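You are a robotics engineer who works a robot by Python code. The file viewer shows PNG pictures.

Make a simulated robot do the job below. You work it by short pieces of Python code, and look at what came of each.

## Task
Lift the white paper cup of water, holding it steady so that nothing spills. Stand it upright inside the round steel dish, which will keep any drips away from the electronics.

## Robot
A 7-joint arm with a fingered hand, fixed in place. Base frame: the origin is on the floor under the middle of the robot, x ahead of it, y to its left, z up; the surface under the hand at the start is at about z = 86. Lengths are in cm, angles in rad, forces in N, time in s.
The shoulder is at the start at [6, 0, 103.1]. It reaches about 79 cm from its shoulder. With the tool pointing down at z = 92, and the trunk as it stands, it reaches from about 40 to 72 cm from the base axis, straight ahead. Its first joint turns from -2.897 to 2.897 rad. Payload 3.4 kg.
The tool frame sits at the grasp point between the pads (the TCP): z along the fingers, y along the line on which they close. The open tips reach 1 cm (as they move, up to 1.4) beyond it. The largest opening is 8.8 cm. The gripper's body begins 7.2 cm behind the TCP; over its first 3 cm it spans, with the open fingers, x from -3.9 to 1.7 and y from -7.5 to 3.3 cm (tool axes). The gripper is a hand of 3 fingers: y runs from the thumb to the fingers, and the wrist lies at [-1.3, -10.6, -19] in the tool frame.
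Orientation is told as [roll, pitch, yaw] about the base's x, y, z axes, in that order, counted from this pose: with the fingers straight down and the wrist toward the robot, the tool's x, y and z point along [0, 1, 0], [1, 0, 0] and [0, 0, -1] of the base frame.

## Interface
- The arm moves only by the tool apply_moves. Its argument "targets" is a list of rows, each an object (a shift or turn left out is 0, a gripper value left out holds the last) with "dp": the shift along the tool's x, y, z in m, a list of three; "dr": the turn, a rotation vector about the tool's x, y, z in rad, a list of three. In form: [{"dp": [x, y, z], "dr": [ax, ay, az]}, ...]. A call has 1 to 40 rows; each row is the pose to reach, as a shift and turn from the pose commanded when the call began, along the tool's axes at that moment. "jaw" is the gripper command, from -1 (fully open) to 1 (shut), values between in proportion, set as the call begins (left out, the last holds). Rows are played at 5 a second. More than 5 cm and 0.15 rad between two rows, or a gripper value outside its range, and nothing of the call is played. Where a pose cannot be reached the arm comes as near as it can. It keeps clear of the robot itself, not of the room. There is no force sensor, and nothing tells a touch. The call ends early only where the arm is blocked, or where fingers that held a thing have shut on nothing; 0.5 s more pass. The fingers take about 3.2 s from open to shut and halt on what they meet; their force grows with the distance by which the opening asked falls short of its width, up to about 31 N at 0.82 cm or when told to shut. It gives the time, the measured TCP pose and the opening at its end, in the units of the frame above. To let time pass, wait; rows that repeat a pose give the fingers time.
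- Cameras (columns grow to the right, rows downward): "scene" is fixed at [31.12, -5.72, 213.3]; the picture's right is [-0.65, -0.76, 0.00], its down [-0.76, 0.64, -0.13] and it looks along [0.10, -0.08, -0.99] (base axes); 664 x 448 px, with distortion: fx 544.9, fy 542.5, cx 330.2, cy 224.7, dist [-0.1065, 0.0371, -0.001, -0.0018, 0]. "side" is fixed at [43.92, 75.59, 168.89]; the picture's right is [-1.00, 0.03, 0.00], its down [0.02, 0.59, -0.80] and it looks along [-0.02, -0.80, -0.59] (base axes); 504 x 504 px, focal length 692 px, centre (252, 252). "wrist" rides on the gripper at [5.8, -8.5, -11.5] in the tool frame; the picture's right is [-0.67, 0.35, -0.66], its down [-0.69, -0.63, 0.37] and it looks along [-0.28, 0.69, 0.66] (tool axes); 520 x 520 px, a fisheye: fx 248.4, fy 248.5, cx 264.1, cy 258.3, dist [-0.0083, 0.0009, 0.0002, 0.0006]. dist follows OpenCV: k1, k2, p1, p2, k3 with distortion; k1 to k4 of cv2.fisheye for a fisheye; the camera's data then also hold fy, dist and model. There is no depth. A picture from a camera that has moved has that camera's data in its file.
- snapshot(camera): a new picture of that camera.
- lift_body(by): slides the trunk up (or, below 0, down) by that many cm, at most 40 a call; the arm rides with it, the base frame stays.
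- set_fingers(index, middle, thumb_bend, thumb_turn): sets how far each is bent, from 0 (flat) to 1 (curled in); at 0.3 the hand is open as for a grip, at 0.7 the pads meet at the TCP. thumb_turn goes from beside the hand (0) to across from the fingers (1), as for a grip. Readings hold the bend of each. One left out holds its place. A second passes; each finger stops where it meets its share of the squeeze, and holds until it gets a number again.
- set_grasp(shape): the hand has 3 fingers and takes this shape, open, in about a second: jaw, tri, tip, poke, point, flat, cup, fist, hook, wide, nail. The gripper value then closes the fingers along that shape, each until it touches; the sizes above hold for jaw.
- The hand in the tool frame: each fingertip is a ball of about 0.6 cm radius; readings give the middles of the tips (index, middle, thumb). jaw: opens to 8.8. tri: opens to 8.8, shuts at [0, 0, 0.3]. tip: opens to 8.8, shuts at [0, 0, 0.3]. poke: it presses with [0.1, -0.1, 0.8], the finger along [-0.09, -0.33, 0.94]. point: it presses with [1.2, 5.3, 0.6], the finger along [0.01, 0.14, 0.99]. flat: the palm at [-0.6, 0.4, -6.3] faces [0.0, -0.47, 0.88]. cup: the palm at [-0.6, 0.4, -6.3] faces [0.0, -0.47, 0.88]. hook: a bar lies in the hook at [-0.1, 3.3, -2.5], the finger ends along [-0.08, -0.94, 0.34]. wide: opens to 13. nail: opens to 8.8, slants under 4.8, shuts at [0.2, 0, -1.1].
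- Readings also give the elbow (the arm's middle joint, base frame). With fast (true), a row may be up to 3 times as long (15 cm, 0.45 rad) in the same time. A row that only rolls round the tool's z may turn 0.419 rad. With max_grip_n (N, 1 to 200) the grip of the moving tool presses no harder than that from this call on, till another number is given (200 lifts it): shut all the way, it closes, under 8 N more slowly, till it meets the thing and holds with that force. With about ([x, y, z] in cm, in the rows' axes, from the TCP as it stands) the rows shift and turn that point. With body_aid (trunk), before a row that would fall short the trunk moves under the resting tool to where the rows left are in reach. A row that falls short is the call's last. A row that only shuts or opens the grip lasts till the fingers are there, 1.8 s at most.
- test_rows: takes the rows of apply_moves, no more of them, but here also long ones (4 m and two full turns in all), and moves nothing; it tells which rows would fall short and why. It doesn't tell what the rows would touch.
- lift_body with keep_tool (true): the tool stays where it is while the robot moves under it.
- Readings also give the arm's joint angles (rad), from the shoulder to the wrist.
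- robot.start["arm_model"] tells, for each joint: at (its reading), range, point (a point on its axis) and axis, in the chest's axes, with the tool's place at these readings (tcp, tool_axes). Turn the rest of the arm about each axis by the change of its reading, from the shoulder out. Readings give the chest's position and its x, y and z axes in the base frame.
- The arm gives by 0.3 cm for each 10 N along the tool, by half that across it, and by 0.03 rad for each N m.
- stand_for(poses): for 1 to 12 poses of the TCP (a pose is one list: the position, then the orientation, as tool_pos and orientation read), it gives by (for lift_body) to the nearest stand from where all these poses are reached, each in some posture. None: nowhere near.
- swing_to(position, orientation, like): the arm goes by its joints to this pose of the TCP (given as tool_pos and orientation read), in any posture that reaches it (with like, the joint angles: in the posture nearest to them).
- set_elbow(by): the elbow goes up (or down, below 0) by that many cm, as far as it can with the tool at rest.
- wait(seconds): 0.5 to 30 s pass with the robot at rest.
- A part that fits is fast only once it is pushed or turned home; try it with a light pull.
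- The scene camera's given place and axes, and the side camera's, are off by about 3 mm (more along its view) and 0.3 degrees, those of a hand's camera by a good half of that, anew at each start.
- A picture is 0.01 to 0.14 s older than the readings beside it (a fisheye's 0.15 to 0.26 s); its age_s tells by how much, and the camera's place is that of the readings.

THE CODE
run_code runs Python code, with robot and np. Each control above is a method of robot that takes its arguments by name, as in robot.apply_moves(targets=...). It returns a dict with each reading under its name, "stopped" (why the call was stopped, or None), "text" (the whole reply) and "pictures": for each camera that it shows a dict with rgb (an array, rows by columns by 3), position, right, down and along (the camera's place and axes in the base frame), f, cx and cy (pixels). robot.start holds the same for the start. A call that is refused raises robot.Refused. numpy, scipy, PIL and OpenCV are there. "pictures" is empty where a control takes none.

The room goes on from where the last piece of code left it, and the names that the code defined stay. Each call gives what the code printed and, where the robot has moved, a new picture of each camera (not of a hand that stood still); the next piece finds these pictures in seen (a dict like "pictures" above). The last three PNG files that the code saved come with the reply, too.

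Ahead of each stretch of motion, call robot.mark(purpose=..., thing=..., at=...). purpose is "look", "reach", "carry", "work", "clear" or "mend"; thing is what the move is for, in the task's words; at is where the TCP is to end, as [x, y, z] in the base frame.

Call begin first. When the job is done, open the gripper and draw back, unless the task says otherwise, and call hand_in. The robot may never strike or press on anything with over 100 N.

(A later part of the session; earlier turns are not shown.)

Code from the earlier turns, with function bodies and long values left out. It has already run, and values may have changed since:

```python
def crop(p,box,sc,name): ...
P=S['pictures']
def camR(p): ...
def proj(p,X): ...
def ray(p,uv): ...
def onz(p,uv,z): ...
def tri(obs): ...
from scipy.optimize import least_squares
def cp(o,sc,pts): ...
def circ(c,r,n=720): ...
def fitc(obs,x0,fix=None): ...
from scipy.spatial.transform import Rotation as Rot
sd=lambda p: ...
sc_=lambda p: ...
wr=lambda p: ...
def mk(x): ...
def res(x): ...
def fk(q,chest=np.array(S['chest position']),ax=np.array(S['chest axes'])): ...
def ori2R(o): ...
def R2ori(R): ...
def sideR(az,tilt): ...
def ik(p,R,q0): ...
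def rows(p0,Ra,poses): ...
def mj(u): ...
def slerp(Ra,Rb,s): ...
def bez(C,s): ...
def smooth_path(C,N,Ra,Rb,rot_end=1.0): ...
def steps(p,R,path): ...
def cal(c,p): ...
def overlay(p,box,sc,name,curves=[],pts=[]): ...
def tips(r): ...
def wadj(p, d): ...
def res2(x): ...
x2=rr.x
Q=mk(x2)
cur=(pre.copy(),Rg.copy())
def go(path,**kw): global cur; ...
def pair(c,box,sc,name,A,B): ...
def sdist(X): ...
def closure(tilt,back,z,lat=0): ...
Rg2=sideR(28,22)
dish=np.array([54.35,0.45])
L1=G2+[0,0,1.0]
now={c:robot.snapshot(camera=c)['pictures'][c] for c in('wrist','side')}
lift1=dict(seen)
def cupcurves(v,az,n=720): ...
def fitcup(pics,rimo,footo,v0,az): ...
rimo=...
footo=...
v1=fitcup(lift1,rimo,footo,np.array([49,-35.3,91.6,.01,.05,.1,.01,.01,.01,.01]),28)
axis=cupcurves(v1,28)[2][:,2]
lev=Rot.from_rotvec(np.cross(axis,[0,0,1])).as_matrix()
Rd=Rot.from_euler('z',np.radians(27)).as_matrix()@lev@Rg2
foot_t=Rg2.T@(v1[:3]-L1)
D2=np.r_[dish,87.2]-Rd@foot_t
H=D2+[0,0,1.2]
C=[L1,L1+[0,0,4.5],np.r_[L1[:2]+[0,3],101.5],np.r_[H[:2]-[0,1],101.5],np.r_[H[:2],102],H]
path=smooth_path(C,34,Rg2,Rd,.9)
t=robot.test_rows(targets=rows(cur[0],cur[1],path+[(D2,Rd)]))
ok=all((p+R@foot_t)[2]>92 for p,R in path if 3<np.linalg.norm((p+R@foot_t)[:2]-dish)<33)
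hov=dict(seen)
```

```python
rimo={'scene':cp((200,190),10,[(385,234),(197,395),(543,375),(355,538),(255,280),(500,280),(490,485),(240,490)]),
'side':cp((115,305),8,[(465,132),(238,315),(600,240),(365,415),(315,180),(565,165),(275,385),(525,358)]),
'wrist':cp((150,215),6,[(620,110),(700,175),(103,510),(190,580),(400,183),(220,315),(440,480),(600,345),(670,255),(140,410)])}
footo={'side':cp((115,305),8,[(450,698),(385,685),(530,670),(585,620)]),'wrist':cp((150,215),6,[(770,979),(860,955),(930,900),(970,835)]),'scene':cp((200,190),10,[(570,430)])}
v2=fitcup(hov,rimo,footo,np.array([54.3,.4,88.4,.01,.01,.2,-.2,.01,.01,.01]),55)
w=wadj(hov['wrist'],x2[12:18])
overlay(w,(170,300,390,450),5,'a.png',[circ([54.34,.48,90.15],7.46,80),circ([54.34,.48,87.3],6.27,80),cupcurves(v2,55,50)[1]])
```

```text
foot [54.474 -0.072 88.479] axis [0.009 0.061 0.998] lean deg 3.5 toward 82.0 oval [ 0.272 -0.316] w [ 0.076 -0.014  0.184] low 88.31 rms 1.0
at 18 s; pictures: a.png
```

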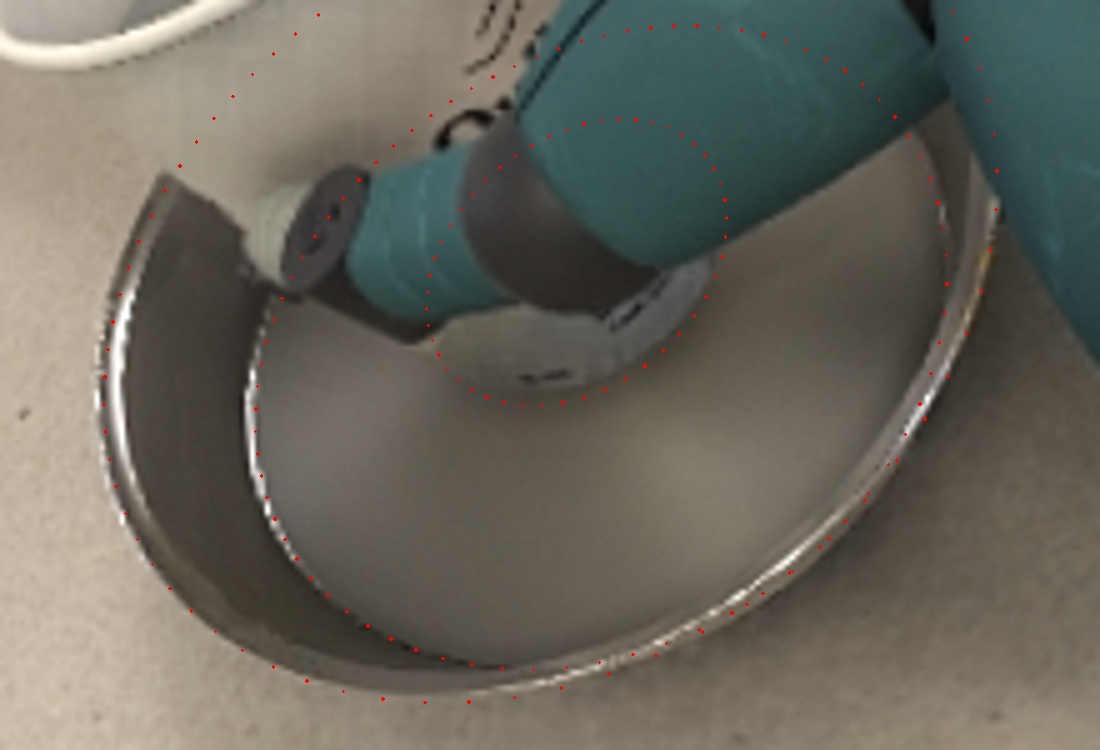

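```python
axis=cupcurves(v2,55)[2][:,2]
Rd2=Rot.from_rotvec(.7*np.cross(axis,[0,0,1])).as_matrix()@Rd
ft=Rd.T@(v2[:3]-H)
D3=H.copy(); D3[2]=87.12-(Rd2@ft)[2]
print(D3,D3+Rd2@ft)
robot.mark(purpose='carry',thing='white paper cup of water',at=D3.tolist())
r=go(smooth_path([H,D3],7,Rd,Rd2))
now={c:robot.snapshot(camera=c)['pictures'][c] for c in('wrist','side')}
pair('wrist',(150,205,335,395),3,'c.png',hov,now)
crop(now['side'],(115,305,230,425),8,'b.png')
```

```text
[53.643 -0.526 93.027] [54.51   0.179 87.12 ]
t: 21.0
tool_pos: [53.85, -0.53, 93.23]
orientation: [1.299, 0.042, -0.605]
grip_width: 5.38
shape: jaw
bend: [0.45, 0.46, 0.46, 1.0]
fingertips: [[0.58, 3.24, 0.43], [-0.97, 3.17, 0.41], [-0.1, -3.24, 0.21]]
joint angles: [0.77, 0.515, 0.454, 2.265, 2.365, 0.881, -1.581]
elbow: [18.24, -9.56, 124.16]
joints allow a turn about the tool's z of: [0.524, -2.269]
trunk travel left (down, up): [-50.4, 8.6]
chest position: [-0.14, -0.02, 102.94]
chest axes: [[1.0, 0.0, 0.0005], [0.0, 1.0, -0.0003], [-0.0005, 0.0003, 1.0]] 
stopped None 
aim [53.643 -0.526 93.027] [ 1.299  0.046 -0.609]
at 21 s; pictures: scene, wrist, side, c.png, b.png
```

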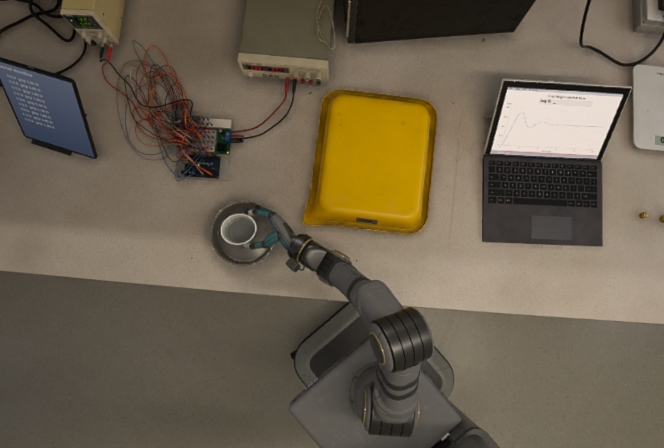

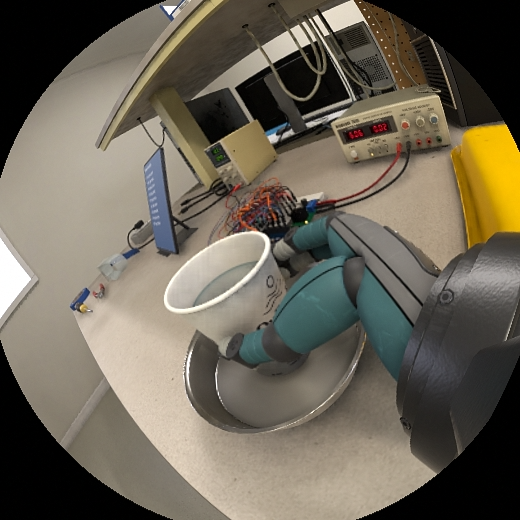

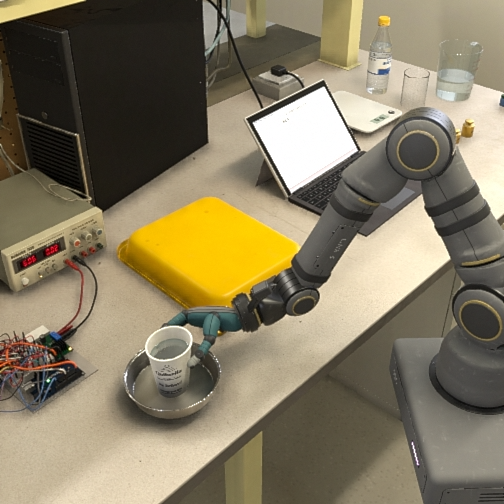

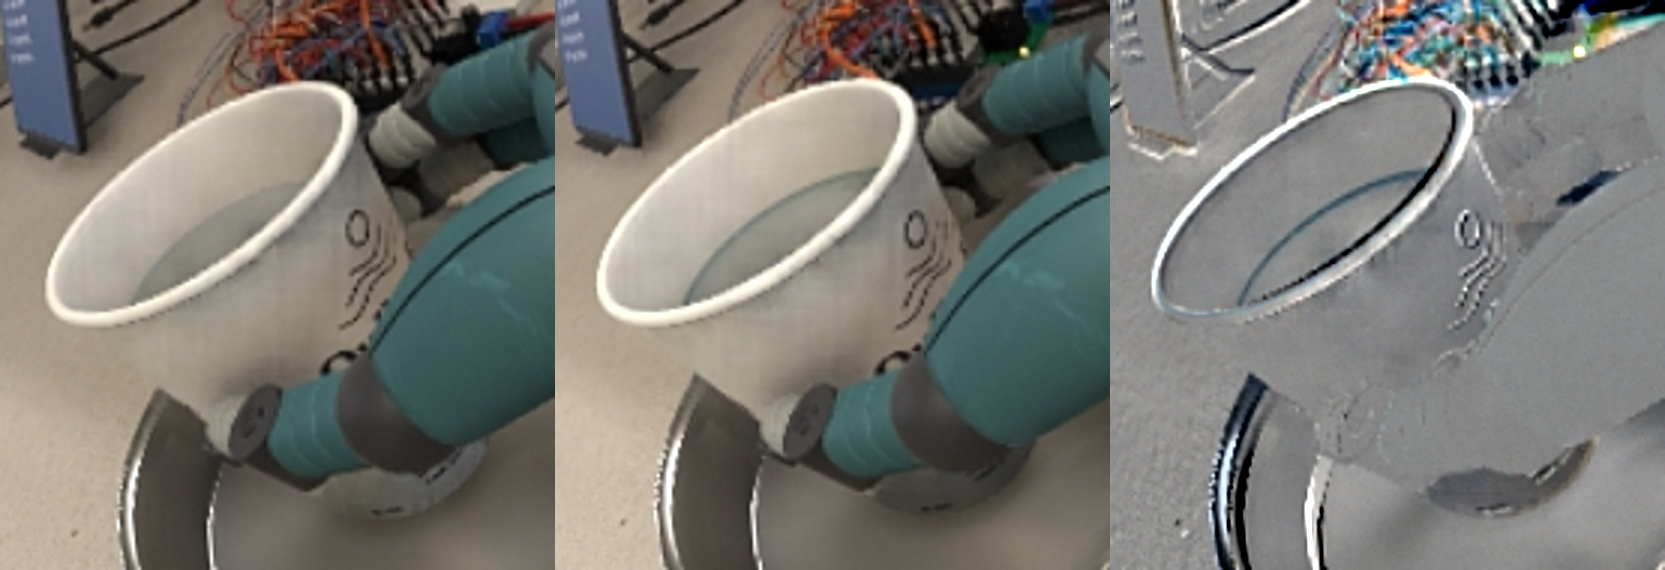

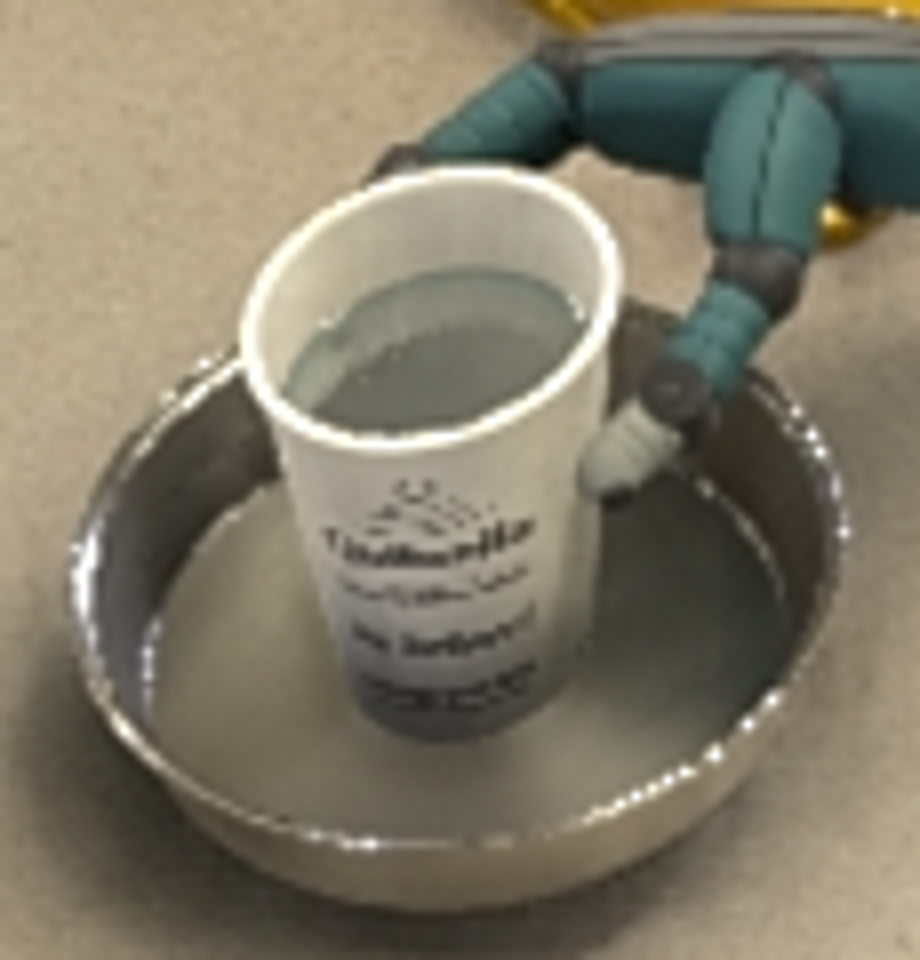

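```python
bk=-np.array([np.cos(np.radians(55)),np.sin(np.radians(55)),0])
E=D3+10*bk+[0,0,11]
path=smooth_path([D3,D3+5*bk+[0,0,1.5],D3+9*bk+[0,0,5],E],12,Rd2,sideR(55,25))
t=robot.test_rows(targets=rows(cur[0],cur[1],path)); print(t['text'])
robot.mark(purpose='clear',thing='white paper cup of water',at=E.tolist())
r=go([cur],jaw=-1)
if r['grip_width']>8.3 and 'every row is in reach' in t['text']:
    r=go(path)
fin={c:robot.snapshot(camera=c)['pictures'][c] for c in('wrist','side','scene')}
crop(fin['side'],(115,305,230,425),8,'b.png')
pair('scene',(0,0,664,330),1,'a.png',P,fin)
crop(fin['scene'],(200,190,290,280),10,'c.png')
```

```text
every row is in reach
fingertips at the last pose, as now bent (base frame): [[51.1, -10.1, 104.4], [50.7, -10.5, 103.1], [45.6, -6.6, 103.9]]
t: 22.0
tool_pos: [53.85, -0.47, 93.07]
orientation: [1.299, 0.048, -0.607]
grip_width: 8.66
shape: jaw
bend: [0.31, 0.3, 0.33, 0.97]
fingertips: [[0.42, 4.79, 0.3], [-0.89, 5.0, 0.36], [0.01, -5.03, 0.11]]
joint angles: [0.77, 0.52, 0.452, 2.262, 2.361, 0.88, -1.58]
elbow: [18.15, -9.82, 124.01]
joints allow a turn about the tool's z of: [0.524, -2.269]
trunk travel left (down, up): [-50.4, 8.6]
chest position: [-0.12, -0.02, 102.94]
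chest axes: [[1.0, 0.0, 0.0003], [0.0, 1.0, -0.0003], [-0.0003, 0.0003, 1.0]] 
stopped None 
aim [53.643 -0.526 93.027] [ 1.299  0.046 -0.609]
t: 24.9
tool_pos: [48.15, -8.62, 104.03]
orientation: [1.135, -0.003, -0.607]
grip_width: 8.66
shape: jaw
bend: [0.31, 0.3, 0.33, 0.97]
fingertips: [[0.42, 4.79, 0.3], [-0.89, 5.0, 0.36], [0.01, -5.06, 0.13]]
joint angles: [1.005, 0.002, 0.37, 2.3, 1.756, 0.852, -0.956]
elbow: [8.94, -2.31, 128.74]
joints allow a turn about the tool's z of: [3.316, -2.618]
trunk travel left (down, up): [-50.4, 8.6]
chest position: [-0.15, -0.02, 103.03]
chest axes: [[1.0, 0.0, 0.0005], [0.0, 1.0, -0.0003], [-0.0005, 0.0003, 1.0]] 
stopped None 
aim [ 47.907  -8.717 104.027] [ 1.134  0.    -0.611]
at 25 s; pictures: scene, wrist, side, b.png, a.png, c.png
```

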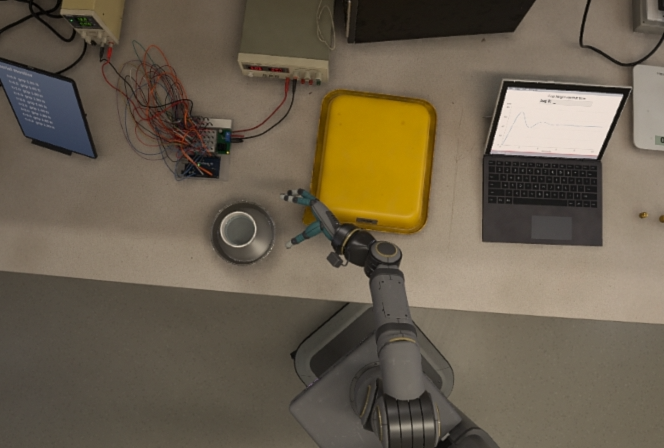

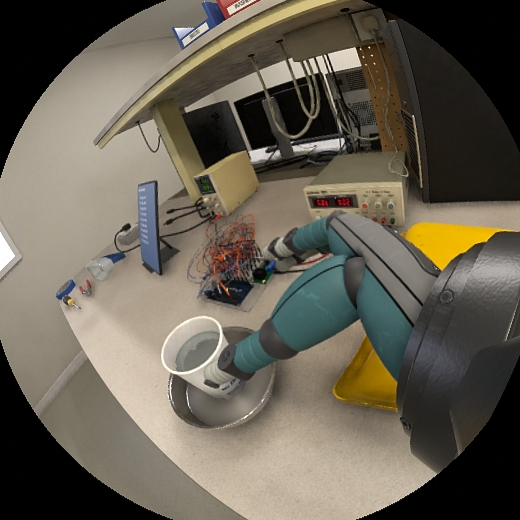

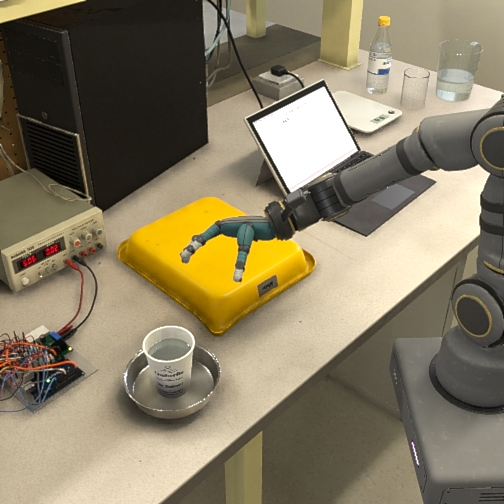

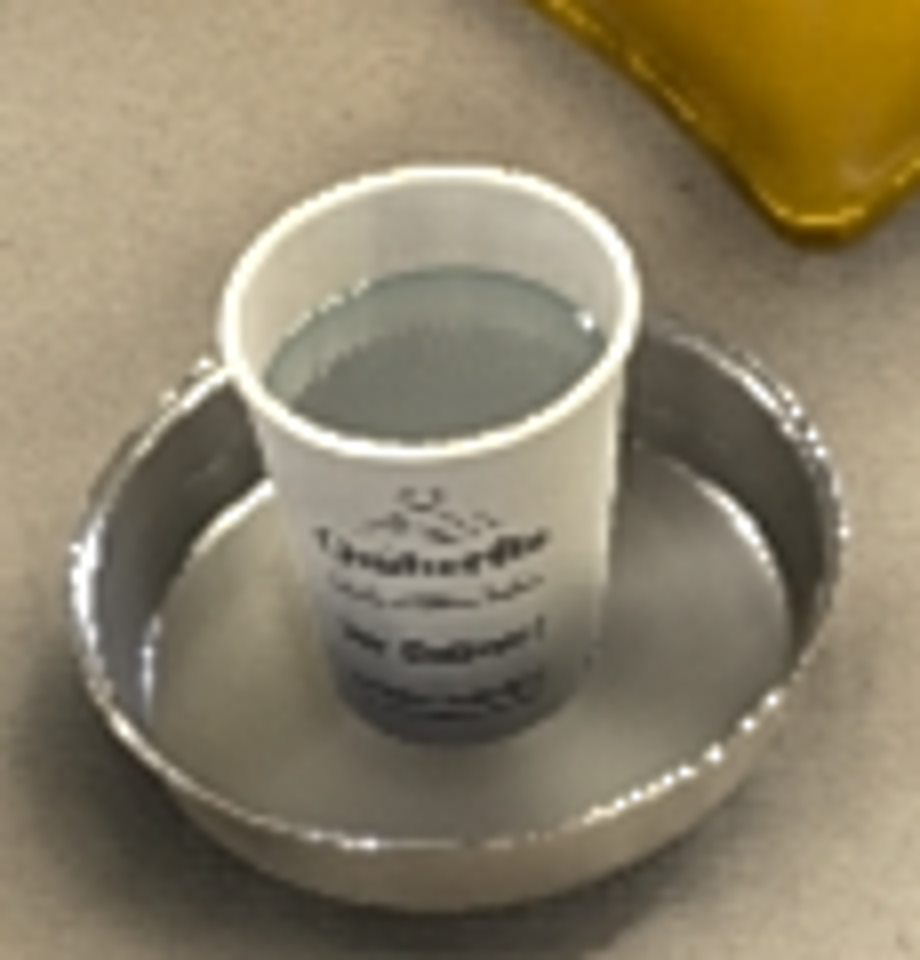

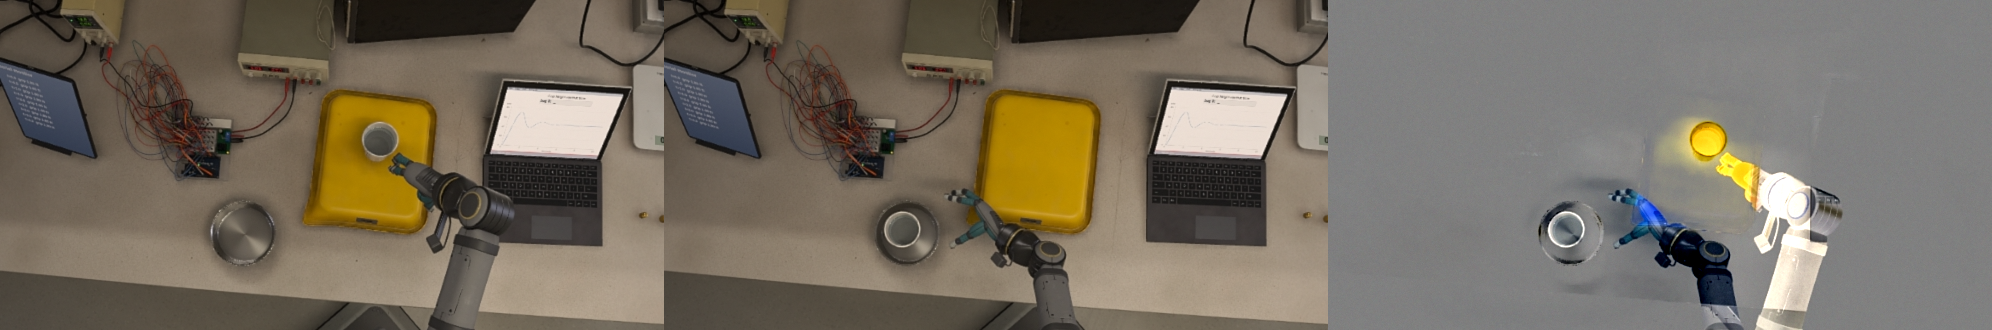

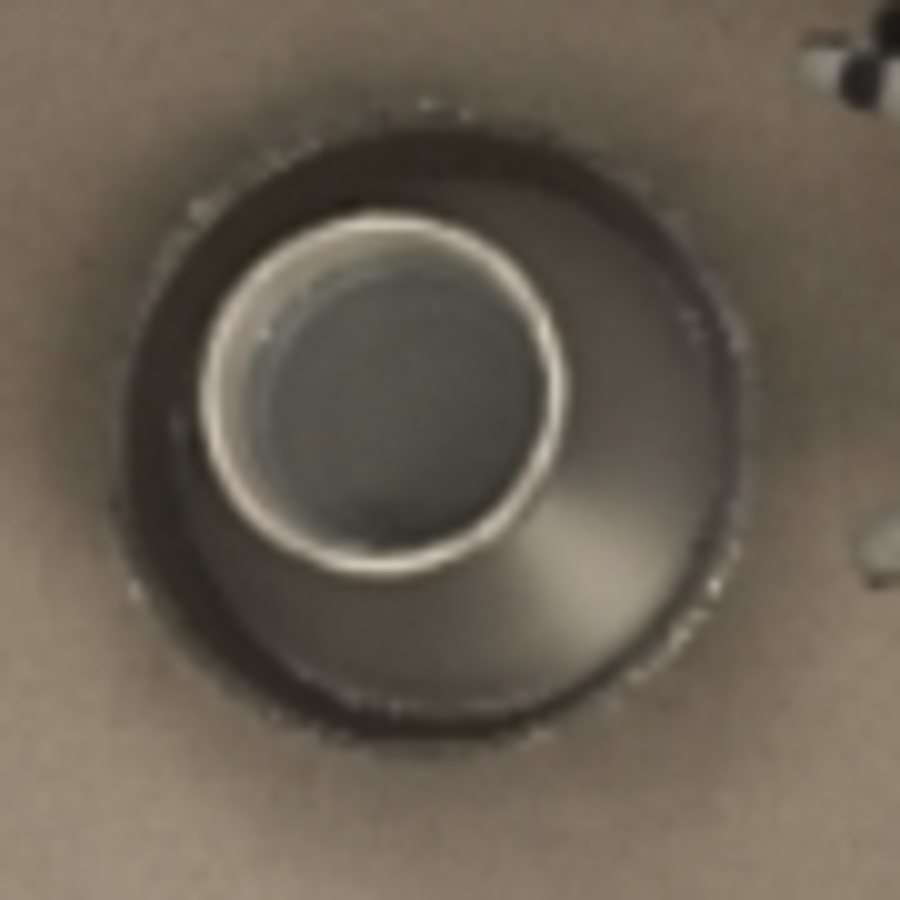

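```python
rf=[(Q['scene'],cp((200,190),10,[(380,220),(210,395),(558,390),(385,567),(260,272),(505,270),(508,515),(262,517)])),(Q['side'],cp((115,305),8,[(450,173),(228,325),(633,295),(410,452),(300,212),(575,205),(280,412),(565,405)]))]
cf,e=fitc(rf,[54.5,.3,96.4,3.75]); print('final rim',cf,e,'off dish centre',np.linalg.norm(cf[:2]-dish))
def level(uv,c):
    def f(d):
        q=onz(Q['side'],uv,c[2]-d[0])[0]; return [np.linalg.norm(q[:2]-c[:2])-(3.62-.107*d[0])]
    return least_squares(f,[1.5]).x
print('below rim: start',level(cp((170,175),10,(390,231)),np.array([49.21,-35.18,99.86])),'end',level(cp((115,305),8,(455,268)),cf))
```

```text
final rim [54.41  0.4  96.5   3.75] 0.035 off dish centre 0.07810249675906282
below rim: start [2.264] end [2.215]
at 25 s; pictures: none, as the robot has not moved
```

Request:
hand_in()

```text
Handed in.
```

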